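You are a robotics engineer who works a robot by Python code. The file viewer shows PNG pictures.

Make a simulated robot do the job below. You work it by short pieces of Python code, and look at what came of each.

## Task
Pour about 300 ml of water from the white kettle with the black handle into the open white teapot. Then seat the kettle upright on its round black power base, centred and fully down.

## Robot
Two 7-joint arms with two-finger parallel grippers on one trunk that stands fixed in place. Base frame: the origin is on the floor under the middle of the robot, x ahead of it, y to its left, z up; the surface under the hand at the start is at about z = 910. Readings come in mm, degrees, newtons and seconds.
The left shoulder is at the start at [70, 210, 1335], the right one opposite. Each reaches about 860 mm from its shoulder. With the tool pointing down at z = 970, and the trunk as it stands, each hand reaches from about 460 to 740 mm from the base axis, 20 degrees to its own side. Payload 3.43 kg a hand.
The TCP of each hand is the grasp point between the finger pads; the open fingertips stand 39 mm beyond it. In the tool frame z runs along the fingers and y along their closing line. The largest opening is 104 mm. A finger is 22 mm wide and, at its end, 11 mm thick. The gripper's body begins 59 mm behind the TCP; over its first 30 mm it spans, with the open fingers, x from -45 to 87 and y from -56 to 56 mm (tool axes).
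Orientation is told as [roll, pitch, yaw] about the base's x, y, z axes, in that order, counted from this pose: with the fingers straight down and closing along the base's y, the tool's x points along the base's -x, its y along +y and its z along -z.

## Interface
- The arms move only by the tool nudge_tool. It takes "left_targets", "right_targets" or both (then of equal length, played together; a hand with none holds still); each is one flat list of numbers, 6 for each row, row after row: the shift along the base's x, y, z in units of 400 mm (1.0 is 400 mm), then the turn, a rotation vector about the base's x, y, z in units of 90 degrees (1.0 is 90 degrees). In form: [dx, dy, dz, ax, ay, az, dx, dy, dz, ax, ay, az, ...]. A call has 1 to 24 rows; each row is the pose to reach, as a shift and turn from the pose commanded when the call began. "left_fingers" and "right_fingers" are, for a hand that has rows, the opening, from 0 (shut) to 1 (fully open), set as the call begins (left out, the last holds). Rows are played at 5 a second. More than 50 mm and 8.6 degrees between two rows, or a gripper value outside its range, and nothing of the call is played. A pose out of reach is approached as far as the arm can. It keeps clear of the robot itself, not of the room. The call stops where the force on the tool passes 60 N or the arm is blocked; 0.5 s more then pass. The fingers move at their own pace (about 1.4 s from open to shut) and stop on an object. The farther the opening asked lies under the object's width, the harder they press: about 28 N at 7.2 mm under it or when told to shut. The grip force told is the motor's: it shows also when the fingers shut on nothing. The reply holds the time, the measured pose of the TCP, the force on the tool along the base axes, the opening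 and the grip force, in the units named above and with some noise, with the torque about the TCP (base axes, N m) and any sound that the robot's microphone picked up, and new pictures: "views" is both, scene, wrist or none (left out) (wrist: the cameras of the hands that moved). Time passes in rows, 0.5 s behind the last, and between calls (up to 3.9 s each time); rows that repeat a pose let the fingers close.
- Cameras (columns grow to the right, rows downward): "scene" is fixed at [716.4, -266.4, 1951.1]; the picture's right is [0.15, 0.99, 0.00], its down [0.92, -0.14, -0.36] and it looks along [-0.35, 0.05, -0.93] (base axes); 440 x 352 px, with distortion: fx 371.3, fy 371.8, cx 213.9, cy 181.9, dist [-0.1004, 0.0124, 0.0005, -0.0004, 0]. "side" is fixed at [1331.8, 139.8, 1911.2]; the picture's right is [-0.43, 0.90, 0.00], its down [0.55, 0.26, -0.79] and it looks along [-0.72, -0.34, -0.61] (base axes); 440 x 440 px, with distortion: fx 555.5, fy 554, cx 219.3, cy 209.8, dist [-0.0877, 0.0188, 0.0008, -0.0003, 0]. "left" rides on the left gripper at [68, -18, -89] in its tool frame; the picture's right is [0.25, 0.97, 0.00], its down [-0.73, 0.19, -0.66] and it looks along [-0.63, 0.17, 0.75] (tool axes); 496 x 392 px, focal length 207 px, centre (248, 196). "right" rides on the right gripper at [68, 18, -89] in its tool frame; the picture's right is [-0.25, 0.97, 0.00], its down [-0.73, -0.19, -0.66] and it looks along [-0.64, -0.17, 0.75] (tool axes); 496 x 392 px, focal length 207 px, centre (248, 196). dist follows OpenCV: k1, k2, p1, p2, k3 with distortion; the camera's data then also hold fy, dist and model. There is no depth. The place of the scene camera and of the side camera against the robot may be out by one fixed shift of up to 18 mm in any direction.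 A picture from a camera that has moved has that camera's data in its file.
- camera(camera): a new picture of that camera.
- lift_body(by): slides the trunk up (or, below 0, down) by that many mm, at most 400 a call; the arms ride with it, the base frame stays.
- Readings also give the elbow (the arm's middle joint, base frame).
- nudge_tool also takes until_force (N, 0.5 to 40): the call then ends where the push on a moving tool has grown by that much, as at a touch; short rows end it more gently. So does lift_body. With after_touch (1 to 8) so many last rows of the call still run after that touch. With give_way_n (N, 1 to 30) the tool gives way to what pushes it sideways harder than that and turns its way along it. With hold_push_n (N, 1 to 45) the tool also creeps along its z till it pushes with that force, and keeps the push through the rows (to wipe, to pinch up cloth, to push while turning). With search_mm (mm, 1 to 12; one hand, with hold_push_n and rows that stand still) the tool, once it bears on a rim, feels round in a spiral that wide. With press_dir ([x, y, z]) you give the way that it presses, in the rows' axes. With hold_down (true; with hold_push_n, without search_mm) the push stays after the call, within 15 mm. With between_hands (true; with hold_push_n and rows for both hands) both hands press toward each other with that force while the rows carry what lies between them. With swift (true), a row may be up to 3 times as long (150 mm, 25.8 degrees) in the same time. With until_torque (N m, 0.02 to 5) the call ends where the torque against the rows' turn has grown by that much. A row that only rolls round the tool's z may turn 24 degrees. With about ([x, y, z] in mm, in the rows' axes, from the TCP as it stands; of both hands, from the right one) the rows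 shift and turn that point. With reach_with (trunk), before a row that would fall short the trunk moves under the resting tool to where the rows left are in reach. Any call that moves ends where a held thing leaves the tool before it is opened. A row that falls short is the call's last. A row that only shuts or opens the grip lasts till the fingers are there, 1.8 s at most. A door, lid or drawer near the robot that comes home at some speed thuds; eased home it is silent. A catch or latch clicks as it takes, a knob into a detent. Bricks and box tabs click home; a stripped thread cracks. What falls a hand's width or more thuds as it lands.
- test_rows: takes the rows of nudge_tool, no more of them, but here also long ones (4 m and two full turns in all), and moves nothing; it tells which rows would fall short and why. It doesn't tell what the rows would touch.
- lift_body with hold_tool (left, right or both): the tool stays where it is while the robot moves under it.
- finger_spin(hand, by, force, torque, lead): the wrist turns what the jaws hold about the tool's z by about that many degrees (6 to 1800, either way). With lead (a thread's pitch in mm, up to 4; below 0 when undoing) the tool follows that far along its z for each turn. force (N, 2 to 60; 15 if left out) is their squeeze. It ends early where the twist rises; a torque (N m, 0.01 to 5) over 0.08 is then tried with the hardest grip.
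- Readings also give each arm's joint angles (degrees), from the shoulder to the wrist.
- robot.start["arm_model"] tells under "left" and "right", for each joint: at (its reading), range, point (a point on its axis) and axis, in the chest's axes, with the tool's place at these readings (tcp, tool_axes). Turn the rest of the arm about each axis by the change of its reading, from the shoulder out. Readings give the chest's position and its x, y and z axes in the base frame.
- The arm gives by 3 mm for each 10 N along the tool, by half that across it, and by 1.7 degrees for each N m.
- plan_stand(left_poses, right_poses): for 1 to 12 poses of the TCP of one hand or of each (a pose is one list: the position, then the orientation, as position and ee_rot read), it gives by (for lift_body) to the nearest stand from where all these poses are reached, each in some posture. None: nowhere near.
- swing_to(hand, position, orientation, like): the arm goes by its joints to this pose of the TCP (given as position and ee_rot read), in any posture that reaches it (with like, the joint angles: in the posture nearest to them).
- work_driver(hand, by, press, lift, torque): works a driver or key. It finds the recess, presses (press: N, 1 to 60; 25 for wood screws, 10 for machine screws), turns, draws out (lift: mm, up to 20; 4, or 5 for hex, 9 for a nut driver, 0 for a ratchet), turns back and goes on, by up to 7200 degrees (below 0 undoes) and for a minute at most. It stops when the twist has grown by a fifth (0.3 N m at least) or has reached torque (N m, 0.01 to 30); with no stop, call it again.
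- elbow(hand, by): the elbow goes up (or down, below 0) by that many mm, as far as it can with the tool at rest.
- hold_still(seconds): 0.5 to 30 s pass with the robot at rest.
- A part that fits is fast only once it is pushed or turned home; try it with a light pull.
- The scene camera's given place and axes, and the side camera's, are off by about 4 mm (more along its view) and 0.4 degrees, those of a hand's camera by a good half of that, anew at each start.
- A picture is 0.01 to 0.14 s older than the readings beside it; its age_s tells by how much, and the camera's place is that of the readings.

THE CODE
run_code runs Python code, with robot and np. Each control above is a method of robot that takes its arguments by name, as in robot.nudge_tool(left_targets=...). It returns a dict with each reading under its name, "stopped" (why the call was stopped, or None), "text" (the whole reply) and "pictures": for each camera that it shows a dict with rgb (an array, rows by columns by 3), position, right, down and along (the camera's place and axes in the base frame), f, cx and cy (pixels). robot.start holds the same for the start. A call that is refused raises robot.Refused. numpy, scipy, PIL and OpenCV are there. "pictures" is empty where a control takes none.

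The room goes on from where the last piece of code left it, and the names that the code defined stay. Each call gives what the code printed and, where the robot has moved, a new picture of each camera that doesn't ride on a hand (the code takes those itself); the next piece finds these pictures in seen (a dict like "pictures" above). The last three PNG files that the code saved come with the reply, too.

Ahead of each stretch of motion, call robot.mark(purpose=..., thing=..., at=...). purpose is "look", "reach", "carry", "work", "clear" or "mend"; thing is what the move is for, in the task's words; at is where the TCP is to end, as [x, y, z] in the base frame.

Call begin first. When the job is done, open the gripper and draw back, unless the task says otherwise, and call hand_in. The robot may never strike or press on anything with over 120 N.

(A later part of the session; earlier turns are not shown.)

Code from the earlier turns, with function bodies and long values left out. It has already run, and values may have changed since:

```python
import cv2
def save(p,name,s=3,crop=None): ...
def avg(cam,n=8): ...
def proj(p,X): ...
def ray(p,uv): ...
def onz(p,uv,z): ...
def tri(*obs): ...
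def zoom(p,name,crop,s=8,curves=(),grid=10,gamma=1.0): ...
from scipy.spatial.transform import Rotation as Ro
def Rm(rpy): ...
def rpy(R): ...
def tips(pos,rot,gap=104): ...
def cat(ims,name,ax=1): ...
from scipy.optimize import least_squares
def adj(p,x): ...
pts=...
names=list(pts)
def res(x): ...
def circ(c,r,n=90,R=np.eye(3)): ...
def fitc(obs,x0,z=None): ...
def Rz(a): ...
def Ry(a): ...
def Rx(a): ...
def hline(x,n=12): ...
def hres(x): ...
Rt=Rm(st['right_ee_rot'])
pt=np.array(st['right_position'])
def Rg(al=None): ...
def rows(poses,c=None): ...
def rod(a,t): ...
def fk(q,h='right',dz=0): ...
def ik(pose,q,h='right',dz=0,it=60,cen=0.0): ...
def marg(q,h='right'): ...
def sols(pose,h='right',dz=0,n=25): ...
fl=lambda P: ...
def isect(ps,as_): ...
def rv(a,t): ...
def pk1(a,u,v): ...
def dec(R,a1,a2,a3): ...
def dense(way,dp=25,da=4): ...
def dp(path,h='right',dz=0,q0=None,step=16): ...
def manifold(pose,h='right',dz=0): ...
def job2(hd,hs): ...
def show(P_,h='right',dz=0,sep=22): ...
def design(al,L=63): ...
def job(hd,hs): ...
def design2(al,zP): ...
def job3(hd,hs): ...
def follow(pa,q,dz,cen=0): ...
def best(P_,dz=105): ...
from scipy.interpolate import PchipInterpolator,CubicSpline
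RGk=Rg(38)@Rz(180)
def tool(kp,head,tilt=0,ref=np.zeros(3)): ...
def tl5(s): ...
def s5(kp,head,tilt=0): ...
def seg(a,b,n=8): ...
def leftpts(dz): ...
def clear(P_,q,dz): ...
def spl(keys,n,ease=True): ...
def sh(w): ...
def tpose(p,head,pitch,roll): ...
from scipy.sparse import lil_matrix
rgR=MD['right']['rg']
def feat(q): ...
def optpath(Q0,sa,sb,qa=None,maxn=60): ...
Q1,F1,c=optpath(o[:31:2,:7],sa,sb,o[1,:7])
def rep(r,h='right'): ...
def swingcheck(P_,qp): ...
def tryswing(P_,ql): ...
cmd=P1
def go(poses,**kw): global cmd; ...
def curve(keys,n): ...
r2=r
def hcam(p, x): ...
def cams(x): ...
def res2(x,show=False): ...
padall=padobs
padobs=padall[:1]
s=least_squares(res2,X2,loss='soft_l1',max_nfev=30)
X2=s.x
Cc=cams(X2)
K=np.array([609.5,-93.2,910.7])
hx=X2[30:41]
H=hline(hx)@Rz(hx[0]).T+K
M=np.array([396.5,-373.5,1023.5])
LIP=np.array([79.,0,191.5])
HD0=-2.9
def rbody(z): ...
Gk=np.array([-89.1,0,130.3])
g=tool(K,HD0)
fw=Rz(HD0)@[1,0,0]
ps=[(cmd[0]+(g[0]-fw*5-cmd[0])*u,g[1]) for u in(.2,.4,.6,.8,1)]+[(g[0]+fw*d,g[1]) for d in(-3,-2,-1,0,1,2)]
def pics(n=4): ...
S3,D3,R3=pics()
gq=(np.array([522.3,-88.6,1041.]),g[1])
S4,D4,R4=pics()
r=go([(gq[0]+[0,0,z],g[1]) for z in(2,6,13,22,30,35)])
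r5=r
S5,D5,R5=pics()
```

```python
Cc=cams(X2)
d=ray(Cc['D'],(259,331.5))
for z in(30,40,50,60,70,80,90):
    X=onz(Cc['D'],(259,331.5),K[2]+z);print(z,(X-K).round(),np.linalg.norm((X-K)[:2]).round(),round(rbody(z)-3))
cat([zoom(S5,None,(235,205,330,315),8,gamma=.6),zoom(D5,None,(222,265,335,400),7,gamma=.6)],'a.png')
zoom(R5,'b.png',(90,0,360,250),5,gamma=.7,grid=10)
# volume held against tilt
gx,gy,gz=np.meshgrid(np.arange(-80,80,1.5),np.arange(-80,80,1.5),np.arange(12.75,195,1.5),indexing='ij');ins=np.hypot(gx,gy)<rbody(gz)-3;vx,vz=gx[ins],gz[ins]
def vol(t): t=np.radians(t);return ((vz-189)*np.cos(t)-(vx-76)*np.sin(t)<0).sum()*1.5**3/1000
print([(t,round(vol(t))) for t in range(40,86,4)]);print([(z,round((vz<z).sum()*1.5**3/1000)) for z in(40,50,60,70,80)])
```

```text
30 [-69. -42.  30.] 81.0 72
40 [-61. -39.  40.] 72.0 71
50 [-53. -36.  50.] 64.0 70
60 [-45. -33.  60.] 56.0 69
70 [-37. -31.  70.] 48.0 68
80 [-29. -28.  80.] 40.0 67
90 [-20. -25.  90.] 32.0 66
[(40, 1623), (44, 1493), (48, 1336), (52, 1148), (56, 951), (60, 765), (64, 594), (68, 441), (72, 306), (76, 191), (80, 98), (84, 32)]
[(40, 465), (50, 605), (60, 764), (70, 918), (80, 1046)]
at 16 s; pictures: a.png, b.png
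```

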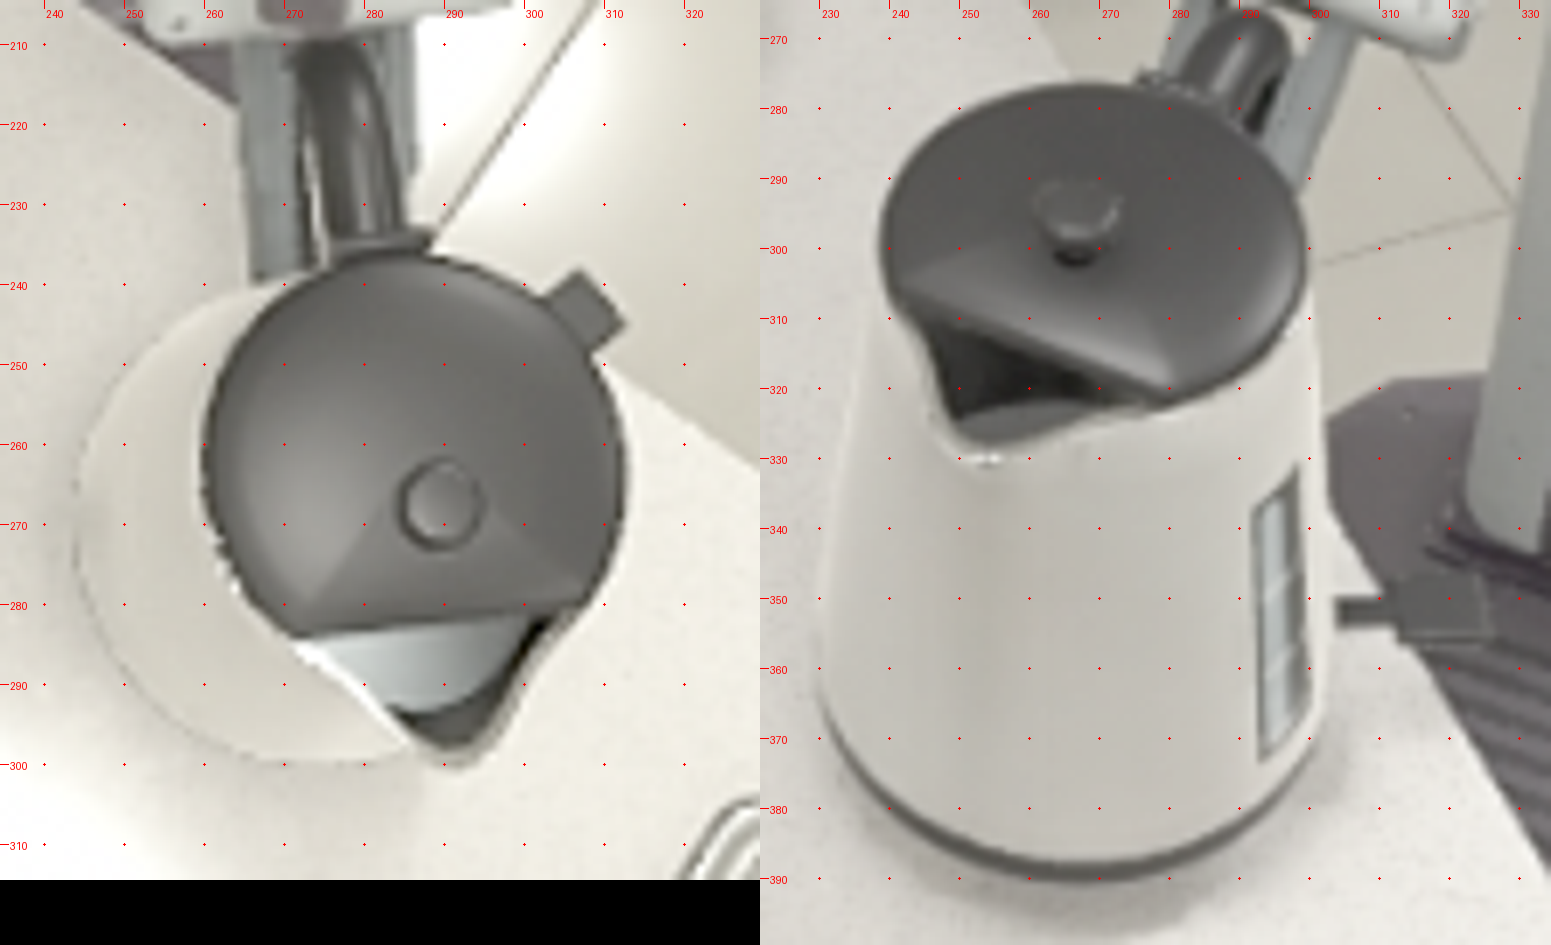

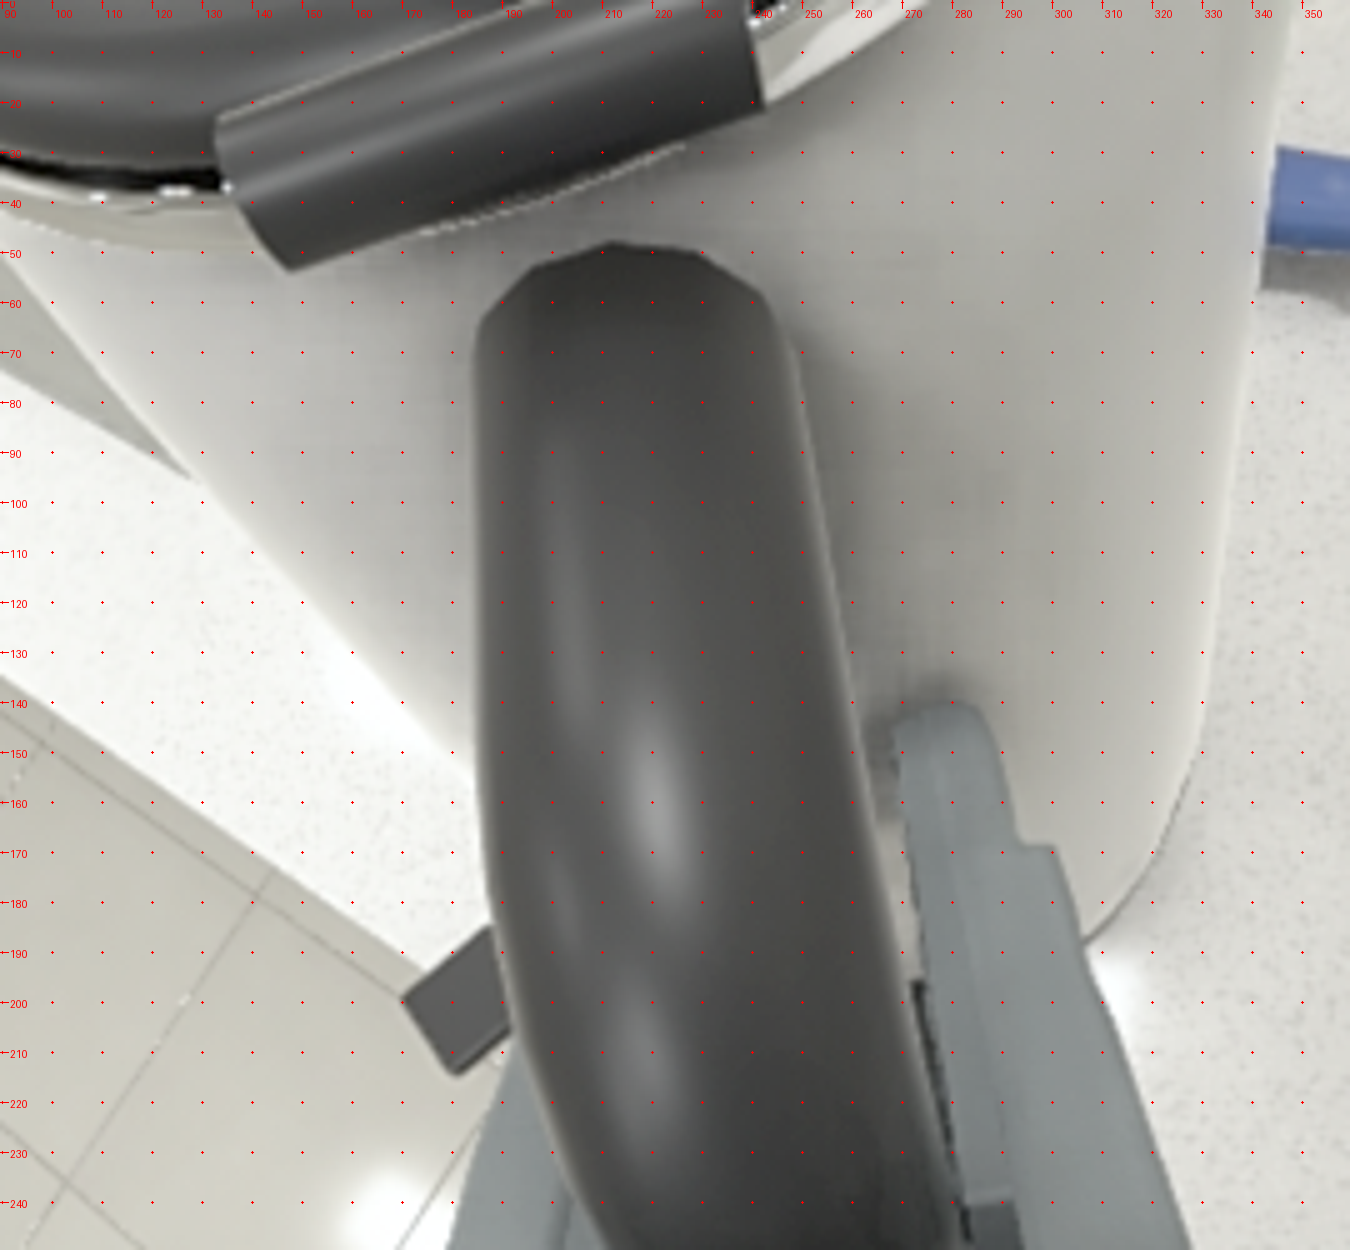

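```python
PX={n:X2[55+3*j:58+3*j] for j,n in enumerate(names)};PK={n:Rz(HD0).T@(X-K) for n,X in PX.items()}
def kpose(cs,ob,ft,x0):
    def f(x):
        R=Rz(x[3])@Ry(x[4])@Rx(x[5]);o_=[]
        for n,l in ob.items():
            for k,uv in l.items():
                off=proj(Cc[k],PX[n])[0]-pts[n][k] if k in'SD' and abs(x0[4])<10 and abs(x0[3])<10 else 0
                o_+=list(proj(cs[k],x[:3]+R@PK[n])[0]-uv-off)
        for k,l in ft.items():
            pp=proj(cs[k],circ(x[:3]+R@[0,0,2],78.2,2000,R))
            o_+=[cv2.pointPolygonTest(pp.astype(np.float32).reshape(-1,1,2),(float(u),float(v)),True) for u,v in l]
        return np.array(o_)
    s=least_squares(f,x0,diff_step=None,jac=lambda x:np.stack([(f(x+e)-f(x-e))/.2 for e in np.eye(6)*.1],1));return s.x,s.fun.round(1)
x,e=kpose(dict(S=S5,D=D5,R=R5),dict(knob=dict(S=(290.4,267.2),D=(267,293.6)),lip=dict(S=(292.3,300),D=(252.6,330)),sw1=dict(S=(307,238.2),D=(324,346.2)),sw2=dict(S=(312.7,244.9),D=(325.3,353.2))),dict(D=[(231,368),(240,380),(250,386.3),(268,390.3),(285,386.8),(297,378)],S=[(243.8,268),(250,287.5),(260,296.3)],R=[(307,188),(320,172),(327,155)]),np.r_[K+[0,0,33],-3,2,0]);print(x.round(1),e)
def setgrip(x,r):
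    global Gk,RGk
    R=Rz(x[3])@Ry(x[4])@Rx(x[5]);Gk=R.T@(np.array(r['right_position'])-x[:3]);RGk=R.T@Rm(r['right_ee_rot']);print('grip',Gk.round(1),Ro.from_matrix(RGk@(Rg(38)@Rz(180)).T).as_rotvec(degrees=True).round(1))
setgrip(x,r5)
sa=s5(x[:3],x[3],x[4]);sb=np.array([395.3,-360,1066,-85,54.])
def optpath(Q0,sa,sb,qa,maxn=60,zmin=30):
    N=len(Q0)
    def rs(x):
        Q=x.reshape(N,7);F=np.array([feat(q) for q in Q]);blocks=[]
        X=np.c_[Q*[1,1,1,1,1,.7,.7]*.6,F[:,:3]*.25,F[:,10:]*.25,F[:,3:5]*1.2]
        for i in range(N):
            f=F[i];dl=np.linalg.norm(f[:2]-M[:2]);tmax=46+12*np.exp(-(dl/45)**2);mid=0<i<N-1
            r=[f[5]*15,max(0,36-f[6])*2*mid,max(0,30-f[7])*2*mid,max(0,70-f[8])*1,max(0,zmin-f[9])*3*mid,max(0,f[4]-tmax)*6*mid,max(0,-f[4])*6]
            r+=list(np.maximum(0,16-np.minimum(Q[i]-rgR[:,0],rgR[:,1]-Q[i]))*1.5)
            a,b=max(i-1,0),min(i+1,N-1)
            r+=list(X[b]-X[i])+list((X[b]-2*X[i]+X[a])*(2.5 if mid else 0))
            r+=list((f[:5]-(sa if i==0 else sb))*np.array([10,10,10,30,30])*(not mid))
            r+=list((Q[i]-qa)*3*(i==0))
            blocks.append(r)
        return np.array(blocks).ravel()
    nb=len(rs(Q0.ravel()))//N;Sp=lil_matrix((nb*N,7*N))
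    for i in range(N): Sp[nb*i:nb*(i+1),7*max(i-1,0):7*min(i+2,N)]=1
    s=least_squares(rs,Q0.ravel(),jac_sparsity=Sp,max_nfev=maxn);Q=s.x.reshape(N,7);return Q,np.array([feat(q) for q in Q]),s.cost
Q2,F2,c=optpath(Q1,sa,sb,np.array(r5['right_joint angles']))
for q,f in zip(Q2,F2): print(q.round(),round(marg(q)),f[:10].round())
def resamp(F,n,a=.2):
    t=np.arange(1,n+1)/n;v=np.sin(np.clip(np.minimum(t-.5/n,1-t+.5/n)/a,0,1)*np.pi/2);u=np.cumsum(v)/v.sum()
    return CubicSpline(np.linspace(0,1,len(F)),F)(u)
F2[0,:5]=sa;F2[-1,:5]=sb
pa=[tl5(s_) for s_ in resamp(F2[:,:5],24)]
def steps(pa): pp=[cmd]+pa;return max(np.linalg.norm(a[0]-b[0]) for a,b in zip(pp,pp[1:])),max(np.degrees(Ro.from_matrix(a[1]@b[1].T).magnitude()) for a,b in zip(pp,pp[1:]))
print(steps(pa),robot.test_rows(right_targets=rows(pa))['text'])
```

```text
[602.9 -93.3 937.7  -3.1   2.7  -0.2] [-0.2  0.1  0.3 -0.  -0.1  0.   0.3  0.   0.5 -0.  -0.1 -0.4  0.1  0.   0.1  0.1 -0.3  0.2  0.3  0.1 -0.2 -0.5  0.2  0.5  0.4  0.5  0.  -0.6]
grip [-90.   -2.5 131.5] [ 0.  -2.5  0.5]
[ 54.  33. -94. 116.  -5. -85. -80.] 28 [ 691.  -98. 1125.   -3.    3.    0.  203.  100.  156.   24.]
[ 61.  37. -99. 118. -18. -80. -64.] 26 [ 693. -119. 1131.   -1.    2.    0.  187.   79.  160.   30.]
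[  69.   39. -105.  119.  -31.  -75.  -49.] 25 [ 696. -140. 1133.    0.    3.    0.  168.   61.  156.   32.]
[  77.   40. -110.  120.  -42.  -69.  -35.] 24 [ 698. -162. 1132.    1.    5.    0.  147.   51.  144.   31.]
[  84.   39. -114.  121.  -52.  -62.  -21.] 23 [ 698. -185. 1129.   -1.    9.    0.  124.   48.  129.   30.]
[  91.   38. -118.  122.  -60.  -54.   -9.] 22 [ 695. -207. 1125.   -3.   14.    0.  100.   46.  112.   30.]
[  97.   35. -121.  123.  -65.  -44.    2.] 19 [ 687. -231. 1120.   -8.   20.    0.   78.   49.   95.   30.]
[ 102.   33. -123.  123.  -67.  -34.   11.] 17 [ 674. -253. 1113.  -14.   25.    0.   59.   60.   81.   30.]
[ 105.   31. -124.  122.  -68.  -25.   19.] 16 [ 655. -276. 1107.  -21.   31.    0.   44.   79.   72.   32.]
[ 108.   30. -125.  122.  -68.  -16.   26.] 16 [ 631. -296. 1100.  -29.   36.    0.   36.  100.   69.   35.]
[ 110.   30. -125.  122.  -68.  -10.   35.] 16 [ 600. -315. 1095.  -37.   40.    0.   35.  118.   68.   38.]
[ 112.   30. -126.  123.  -68.   -5.   44.] 16 [ 565. -332. 1090.  -46.   43.    0.   37.  136.   68.   40.]
[ 113.   30. -126.  125.  -67.   -3.   54.] 17 [ 527. -346. 1087.  -56.   45.    0.   38.  152.   68.   42.]
[ 114.   31. -127.  127.  -66.   -1.   65.] 17 [ 485. -354. 1082.  -65.   47.    0.   35.  169.   69.   42.]
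[ 114.   34. -127.  130.  -64.    0.   75.] 14 [ 440. -359. 1075.  -75.   50.    0.   35.  188.   79.   43.]
[ 115.   37. -127.  134.  -62.    0.   84.] 10 [ 395. -360. 1066.  -85.   54.   -0.   29.  207.   97.   44.]
(np.float64(18.07335723410772), np.float64(7.250755746546033)) every row is in reach
at 16 s; pictures: scene, side
```

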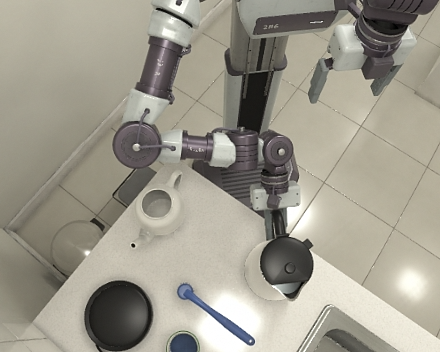

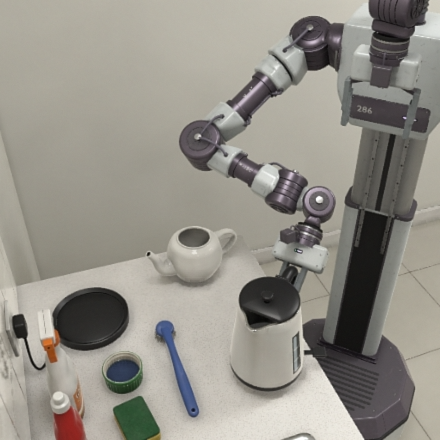

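```python
off0=cmd[0]-np.array(r5['right_position']);OFF=np.array([0,0,2.5])
pa=[tl5(s_) for s_ in resamp(F2[:,:5],24,.27)]
pa=[(p+off0+(OFF-off0)*(i+1)/24,R) for i,(p,R) in enumerate(pa)];print(steps(pa))
r=go(pa);rep(r);r6=r;print(cmd[0],rpy(cmd[1]))
S6,D6,R6=pics()
def model(r):
    R=Rm(r['right_ee_rot'])@RGk.T;o=np.array(r['right_position'])-R@Gk;return o,R
def curves(r):
    o,R=model(r);return [circ(o+R@[0,0,2],78.2,60,R),circ(o+R@[0,0,196],59.7,60,R),np.array([o+R@PK[n] for n in('lip','knob','sw1','sw2')]),circ(M,38.4,30)]
def status(r):
    o,R=model(r);print('lip',(o+R@LIP).round(1),'foot',o.round(1),'hd,tilt,roll',Ro.from_matrix(R).as_euler('ZYX',degrees=True).round(1),'F',r['right_ft_force'],r.get('right_mean force'),r['right_wrist_torque'],r['stopped'],r['time'])
status(r)
cat([zoom(S6,None,(120,140,270,260),6,curves(r),gamma=.7),zoom(D6,None,(150,170,310,320),6,curves(r),gamma=.7)],'a.png')
cat([zoom(R5,None,(110,0,390,290),3,gamma=.7,grid=20),zoom(R6,None,(110,0,390,290),3,gamma=.7,grid=20)],'b.png')
```

```text
(np.float64(18.164519658799044), np.float64(7.512859616713835))
{'stopped': None, 'time': 21.8, 'right_position': [379.2, -215.4, 1169.1], 'right_ee_rot': [-1.1, 0.5, 95.3], 'right_ft_force': [0.0, 0.3, -12.1], 'right_wrist_torque': [0.11, 0.06, 0.02], 'right_finger_gap': 24.0, 'right_gripper_force': 28.1, 'right_joint angles': [111.8, 39.7, -120.2, 135.9, -67.9, -0.7, 86.6], 'right_elbow': [345.9, -417.6, 1533.2], "right joints allow a turn about the tool's z of": [80.0, -250.0], 'chest position': [6.6, -3.1, 1440.1]}
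[ 379.89208972 -212.90820979 1169.95762565] [-0.41287411  0.53965478 95.27314629]
lip [ 395.9 -362.3 1067.6] foot [ 378.8 -161.6 1019.1] hd,tilt,roll [-84.   54.    1.2] F [0.0, 0.3, -12.1] None [0.11, 0.06, 0.02] None 21.8
at 22 s; pictures: scene, side, a.png, b.png
```

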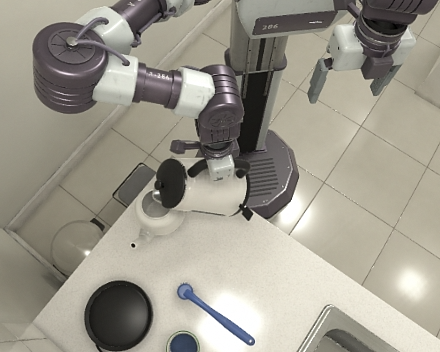

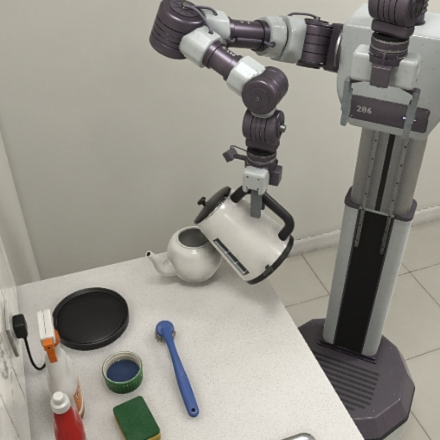

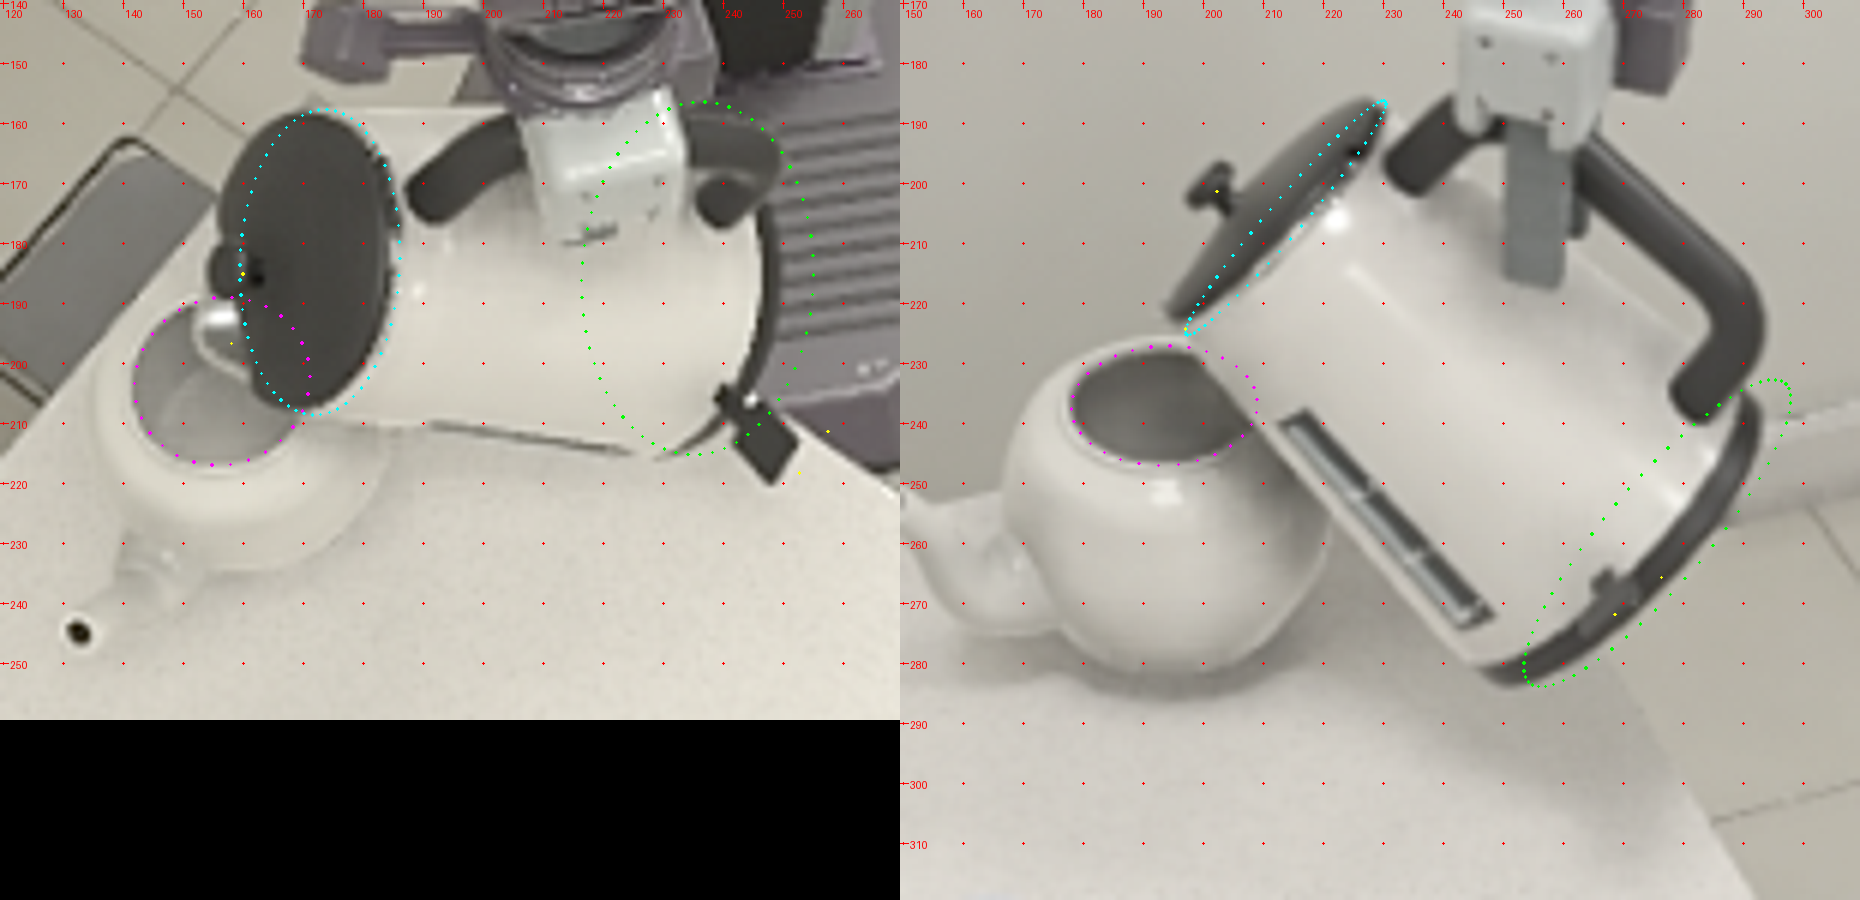

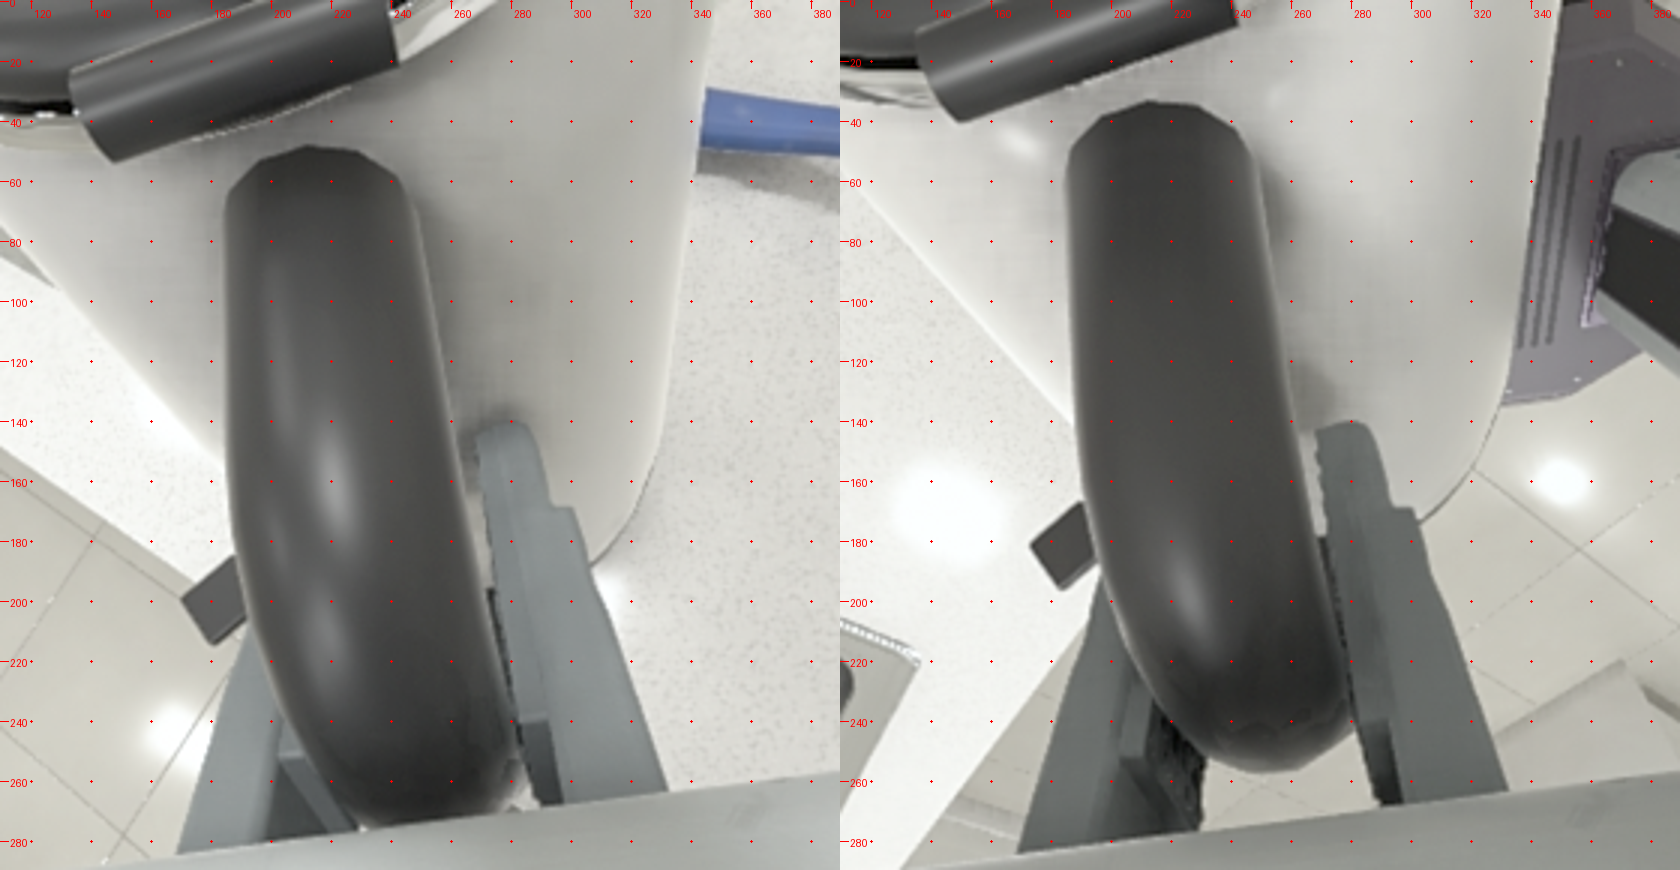

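```python
# wrist features, given places in the kettle's frame from the earlier fit
o5,Rk5=model(r5)
def inK(uv,z): 
    d=Rk5.T@ray(R5,uv);oo=Rk5.T@(R5['position']-o5);return oo+d*(z-oo[2])/d[2]
PK['h1']=inK((147.5,53.7),194);PK['h2']=inK((242.5,21.5),194);PK['p1']=inK((170,199),24);PK['p2']=inK((180.7,214.7),22);PK['ht']=inK((212,47.7),184);PK['la']=inK((274.3,195.3),35)
print({k:v.round(1) for k,v in PK.items() if k in('h1','h2','p1','p2','ht','la','sw1','sw2','lip','knob')})
zoom(R6,'a.png',(90,0,360,270),5,gamma=.7,grid=10)
cat([zoom(S6,None,(135,150,265,230),10,gamma=.6),zoom(D6,None,(175,175,305,290),10,gamma=.6)],'b.png',0)
```

```text
{'knob': array([ 12.1,   0.5, 222. ]), 'sw1': array([-73.1, 102.2,  22.2]), 'sw2': array([-54.2, 112.6,  25.1]), 'lip': array([ 80.3,  -0.3, 191.4]), 'h1': array([-65.4,  12.4, 194. ]), 'h2': array([-65.3, -14.1, 194. ]), 'p1': array([-52.9, 110.2,  24. ]), 'p2': array([-72.8,  99.3,  22. ]), 'ht': array([-57.9,  -2.9, 184. ]), 'la': array([-73.5,  -7.8,  35. ])}
at 22 s; pictures: a.png, b.png
```

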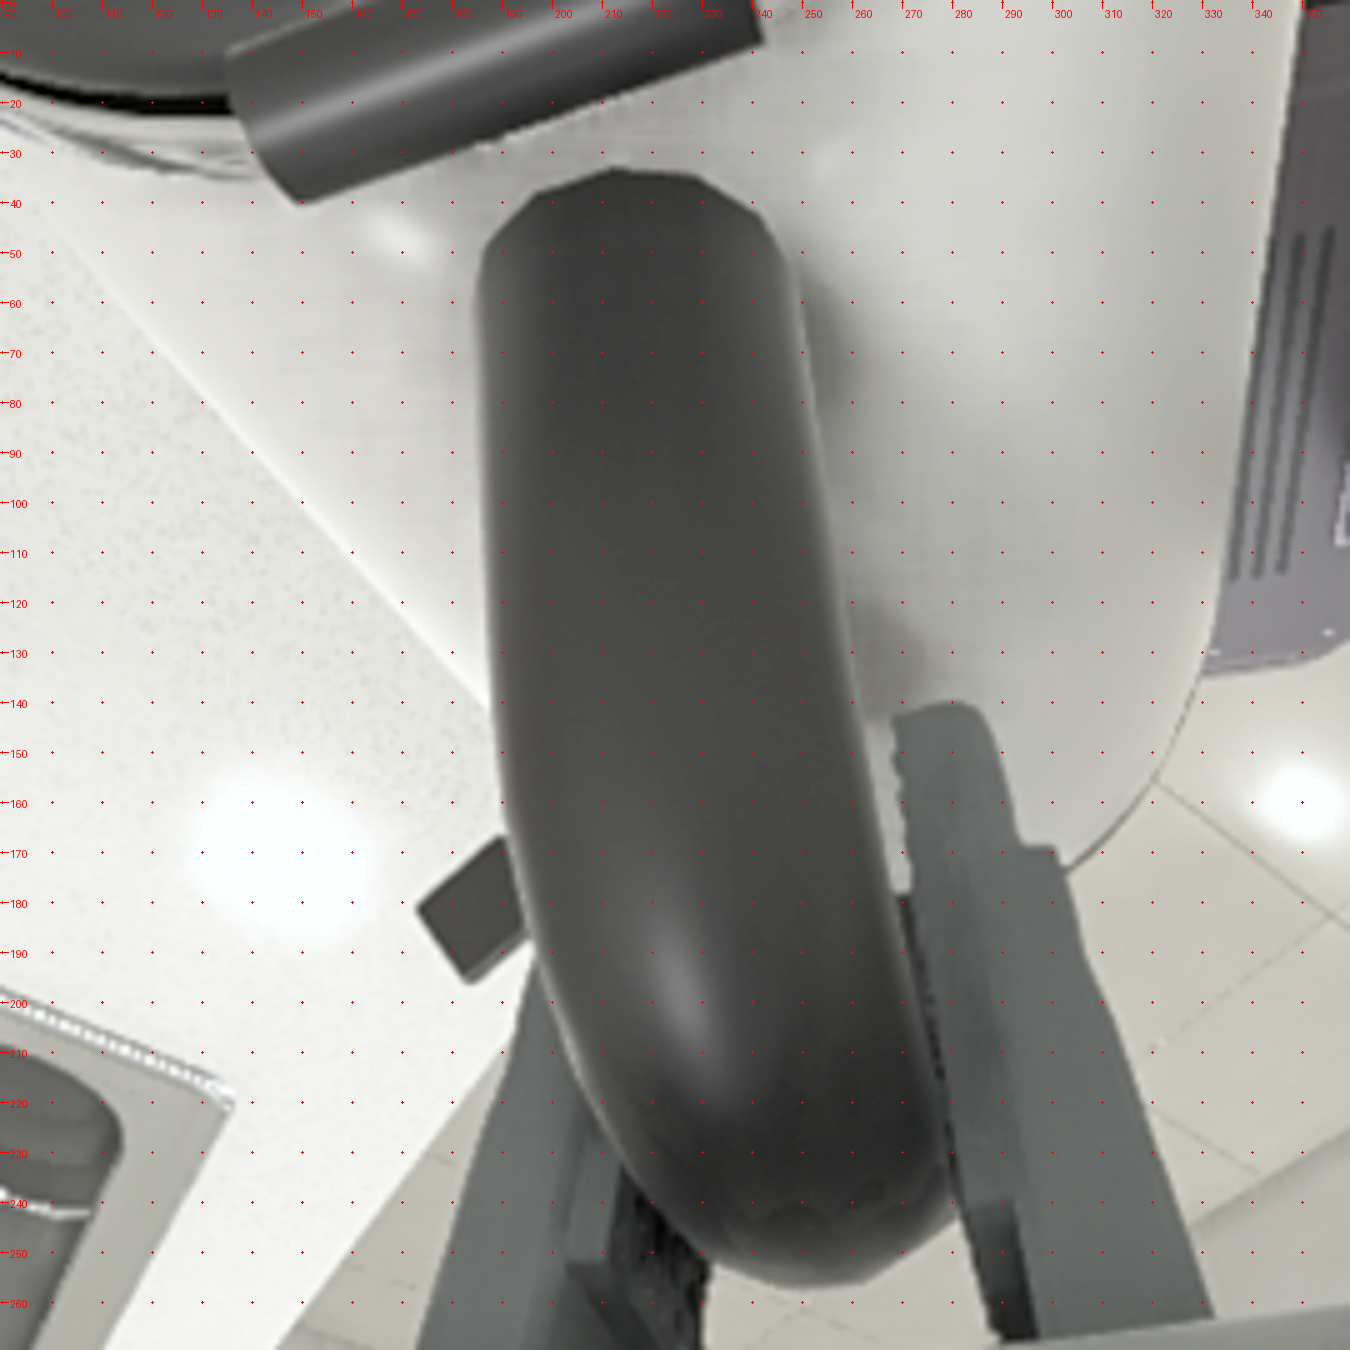

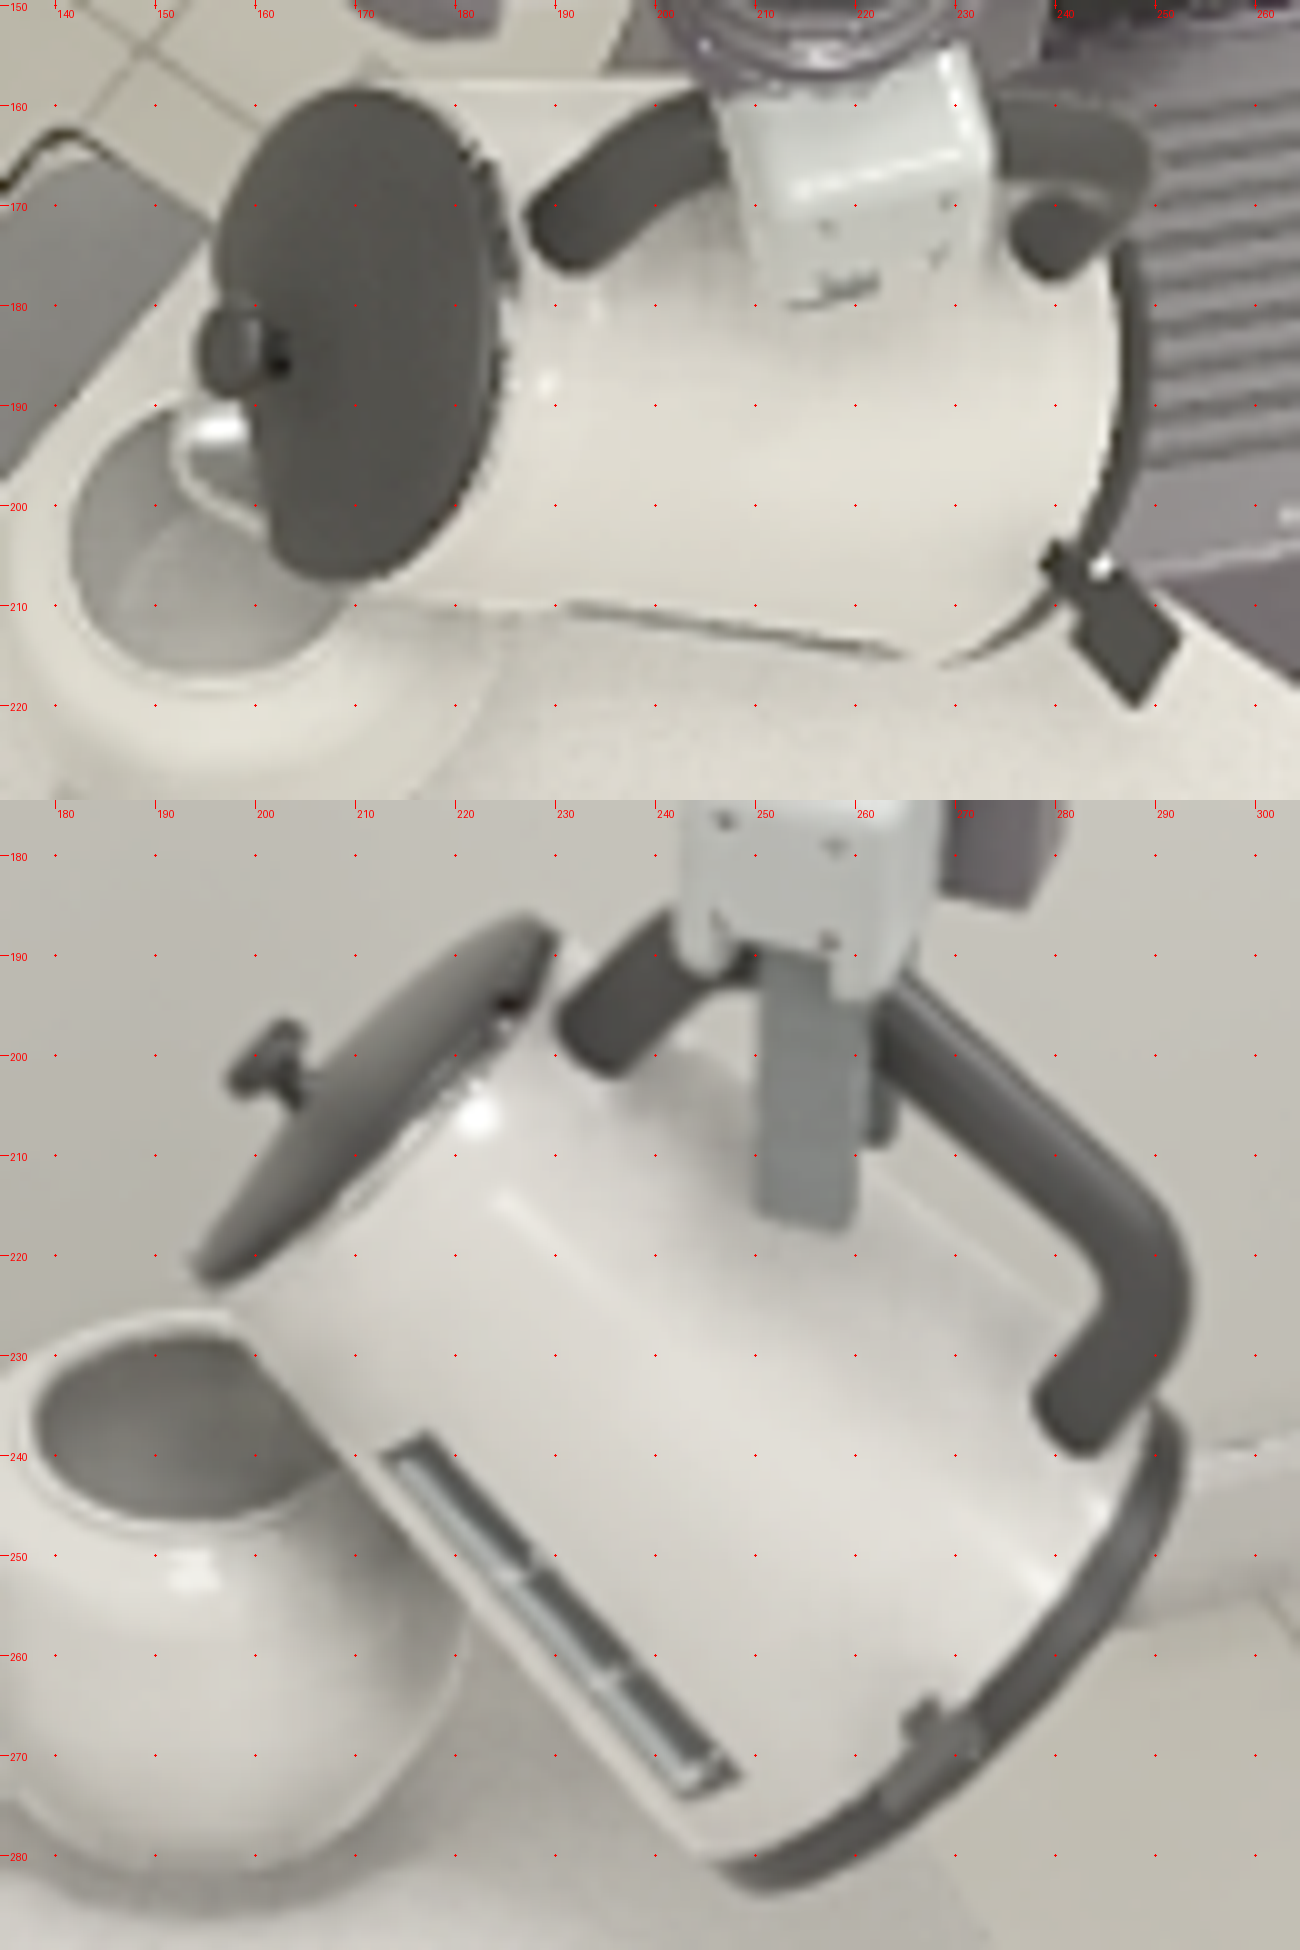

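```python
G5=(Gk.copy(),RGk.copy())
wf=dict(h1=dict(R=(149.5,40.2)),h2=dict(R=(242.2,8)),p1=dict(R=(172.7,181)),p2=dict(R=(183.3,196.3)),ht=dict(R=(212.5,33)))
ff=dict(knob=dict(S=(157.2,184.3),D=(200.3,199.5)),lip=dict(S=(152.3,195)),sw1=dict(S=(252.8,213.2),D=(271.5,266)),sw2=dict(S=(248,220.5),D=(263,273)))
x0=np.r_[379,-170,1019,-84,52,1]
xa,e=kpose(dict(S=S6,D=D6,R=R6),wf,dict(R=[(303,174),(311,167),(320,155.5),(327,141.5)]),x0);print(xa.round(1),e);setgrip(xa,r6);status(r6)
xb,e=kpose(dict(S=S6,D=D6,R=R6),ff,dict(S=[(249.3,186),(247.5,198),(237,213)],D=[(251,283.7),(260,281.3),(280,263),(290,248.5),(293.2,239)]),x0);print(xb.round(1),e);setgrip(xb,r6);status(r6)
xc,e=kpose(dict(S=S6,D=D6,R=R6),{**wf,**ff},dict(R=[(303,174),(311,167),(320,155.5),(327,141.5)],S=[(249.3,186),(247.5,198),(237,213)],D=[(251,283.7),(260,281.3),(280,263),(290,248.5),(293.2,239)]),x0);print(xc.round(1),e);setgrip(xc,r6);status(r6)
for G_,R_ in(G5,(Gk,RGk)):
    Ht=(hline(hx,60)-G_)@R_;k=(np.abs(Ht[:,0])<11)&(Ht[:,2]<0);print('handle across pad z',Ht[k][[0,-1]].round(1));T=G_+R_@[10.5,0,23];print('tip gap',-T[0]-np.sqrt(rbody(T[2])**2-144))
```

```text
[ 375.5 -180.4 1008.6  -86.    49.    -1.4] [ 0.2  0.5 -0.   0.1 -0.2 -0.1  0.1 -0.1 -0.2 -0.7  0.5  0.2  0.1 -0.5]
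grip [-98.   -2.  131.8] [1.1 2.5 1.7]
lip [ 393.8 -375.9 1074.6] foot [ 375.5 -180.4 1008.6] hd,tilt,roll [-86.   49.   -1.4] F [0.0, 0.3, -12.1] None [0.11, 0.06, 0.02] None 21.8
[ 376.9 -176.1 1009.5  -84.8   50.8    1. ] [-0.6 -0.4 -0.  -0.1  1.   0.7 -0.5 -0.5 -0.   1.5 -0.7 -1.   0.5  0.2  0.8  0.6  0.8 -0.  -1.2 -0.7 -0.3  0.2]
grip [-98.9   0.8 131.3] [-0.3  0.7  0.9]
lip [ 391.9 -373.9 1069.2] foot [ 376.9 -176.1 1009.5] hd,tilt,roll [-84.8  50.8   1. ] F [0.0, 0.3, -12.1] None [0.11, 0.06, 0.02] None 21.8
[ 375.8 -179.4 1008.7  -85.9   49.3   -1.2] [ 0.6  0.4 -0.2  0.1 -0.2  0.6  0.   0.6 -0.1 -0.6 -0.5  0.4 -0.5 -0.5  0.2  1.  -0.8  0.  -0.3  2.8 -1.1 -0.6  0.2  1.4  0.9  0.6  0.2 -0.5  0.1  0.   0.2 -0.4 -1.5 -0.8 -0.6 -0.6]
grip [-98.1  -2.  131.9] [1.  2.2 1.6]
lip [ 394.1 -375.3 1073.6] foot [ 375.8 -179.4 1008.7] hd,tilt,roll [-85.9  49.3  -1.2] F [0.0, 0.3, -12.1] None [0.11, 0.06, 0.02] None 21.8
handle across pad z [[-10.9  -2.8 -31.9]
 [ 10.6  -2.8 -41.3]]
tip gap 0.8360612574611395
handle across pad z [[-10.2  -2.8 -23.1]
 [ 10.3  -3.2 -35.1]]
tip gap 9.228117346295718
at 22 s; pictures: none, as the robot has not moved
```

```python
WF={k:v['R'] for k,v in wf.items()};Rref=R6
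def gray(p): return cv2.cvtColor(p['rgb'],cv2.COLOR_RGB2GRAY)
def track(Ra,Rb,feats,w=6,sr=30):
    a=np.pad(gray(Ra),50,mode='edge').astype(np.float32);b=np.pad(gray(Rb),50,mode='edge').astype(np.float32);o={}
    for k,(u,v) in feats.items():
        ui,vi=int(round(u))+50,int(round(v))+50
        m=cv2.matchTemplate(b[vi-w-sr:vi+w+sr+1,ui-w-12:ui+w+13],a[vi-w:vi+w+1,ui-w:ui+w+1],cv2.TM_CCOEFF_NORMED)
        m=cv2.resize(m,None,fx=10,fy=10,interpolation=cv2.INTER_LANCZOS4);j,i=np.unravel_index(m.argmax(),m.shape)
        o[k]=(round(u+(i+.5)/10-.5-12,2),round(v+(j+.5)/10-.5-sr,2))
    return o
Rn=hcam(avg('right',3),X2[18:24]);print(track(R6,Rn,WF))
r=robot.hold_still(seconds=1.0);status(r);r7=r
R7=hcam(avg('right',3),X2[18:24]);print(WF);print(track(R6,R7,WF))
```

```text
{'h1': (np.float64(149.55), np.float64(40.25)), 'h2': (np.float64(242.15), np.float64(8.05)), 'p1': (np.float64(172.75), np.float64(180.95)), 'p2': (np.float64(183.25), np.float64(196.25)), 'ht': (np.float64(212.45), np.float64(33.05))}
lip [ 393.7 -375.2 1074.4] foot [ 375.6 -179.6 1008.8] hd,tilt,roll [-86.1  49.1  -1.4] F [-0.4, 0.7, -12.8] [0.14, -0.04, -12.71] [0.1, -0.01, -0.01] None 22.8
{'h1': (149.5, 40.2), 'h2': (242.2, 8), 'p1': (172.7, 181), 'p2': (183.3, 196.3), 'ht': (212.5, 33)}
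{'h1': (np.float64(149.55), np.float64(40.25)), 'h2': (np.float64(242.25), np.float64(8.05)), 'p1': (np.float64(172.75), np.float64(180.95)), 'p2': (np.float64(183.25), np.float64(196.25)), 'ht': (np.float64(212.45), np.float64(33.05))}
at 23 s; pictures: scene, side
```

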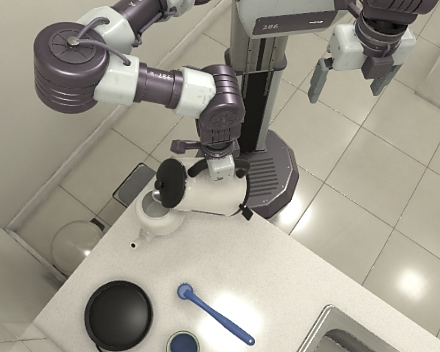

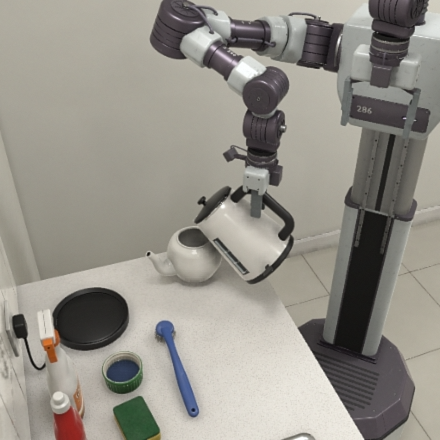

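```python
print([l for l in r6['text'].split('\n') if not l.startswith(('left','right','chest','trunk'))])
W0=[(-12.71,1.0)]
def st5(r):
    o,R=model(r);e=Ro.from_matrix(R).as_euler('ZYX',degrees=True);return np.r_[o+R@LIP,e[0]-e[2]*np.sin(np.radians(e[1])),e[1]]
def ease(n): u=np.arange(1,n+1)/n;return u*u*(3-2*u)
# the pour is a turn about the level axis across the spout, from the present pose
c0=cmd;lip0=st5(r7)[:3];tilt0=st5(r7)[4];AX=Rz(-85)@[0,1,0];LP0=np.array([395.8,-360,1047.])
def pourpose(lip,tilt):
    R=Ro.from_rotvec(AX*np.radians(tilt-tilt0)).as_matrix();return (np.array(lip)+R@(c0[0]-lip0),R@c0[1])
robot.mark(purpose='work',thing='pour water from the kettle into the teapot',at=[float(v) for v in pourpose(LP0,74)[0].round()])
pa=[pourpose(lip0+(LP0-lip0)*u,tilt0+(61-tilt0)*u) for u in ease(10)]
r=go(pa+[pa[-1]]*4);status(r);r8=r
S8,D8,R8=pics(3);print(track(R6,R8,WF))
cat([zoom(S8,None,(120,150,220,250),8,curves(r)[2:3],gamma=.7),zoom(D8,None,(150,180,260,290),8,curves(r)[2:3],gamma=.7)],'a.png')
```

```text
['time: 21.8']
lip [ 394.9 -358.3 1047.2] foot [ 375.8 -153.3 1024.2] hd,tilt,roll [-86.8  61.2  -2.3] F [-0.5, 0.2, -13.5] [-0.02, 0.16, -12.5] [0.12, -0.01, 0.01] None 25.7
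{'h1': (np.float64(137.15), np.float64(54.35)), 'h2': (np.float64(244.85), np.float64(-2.15)), 'p1': (np.float64(162.15), np.float64(157.05)), 'p2': (np.float64(174.55), np.float64(173.45)), 'ht': (np.float64(200.35), np.float64(15.45))}
at 26 s; pictures: scene, side, a.png
```

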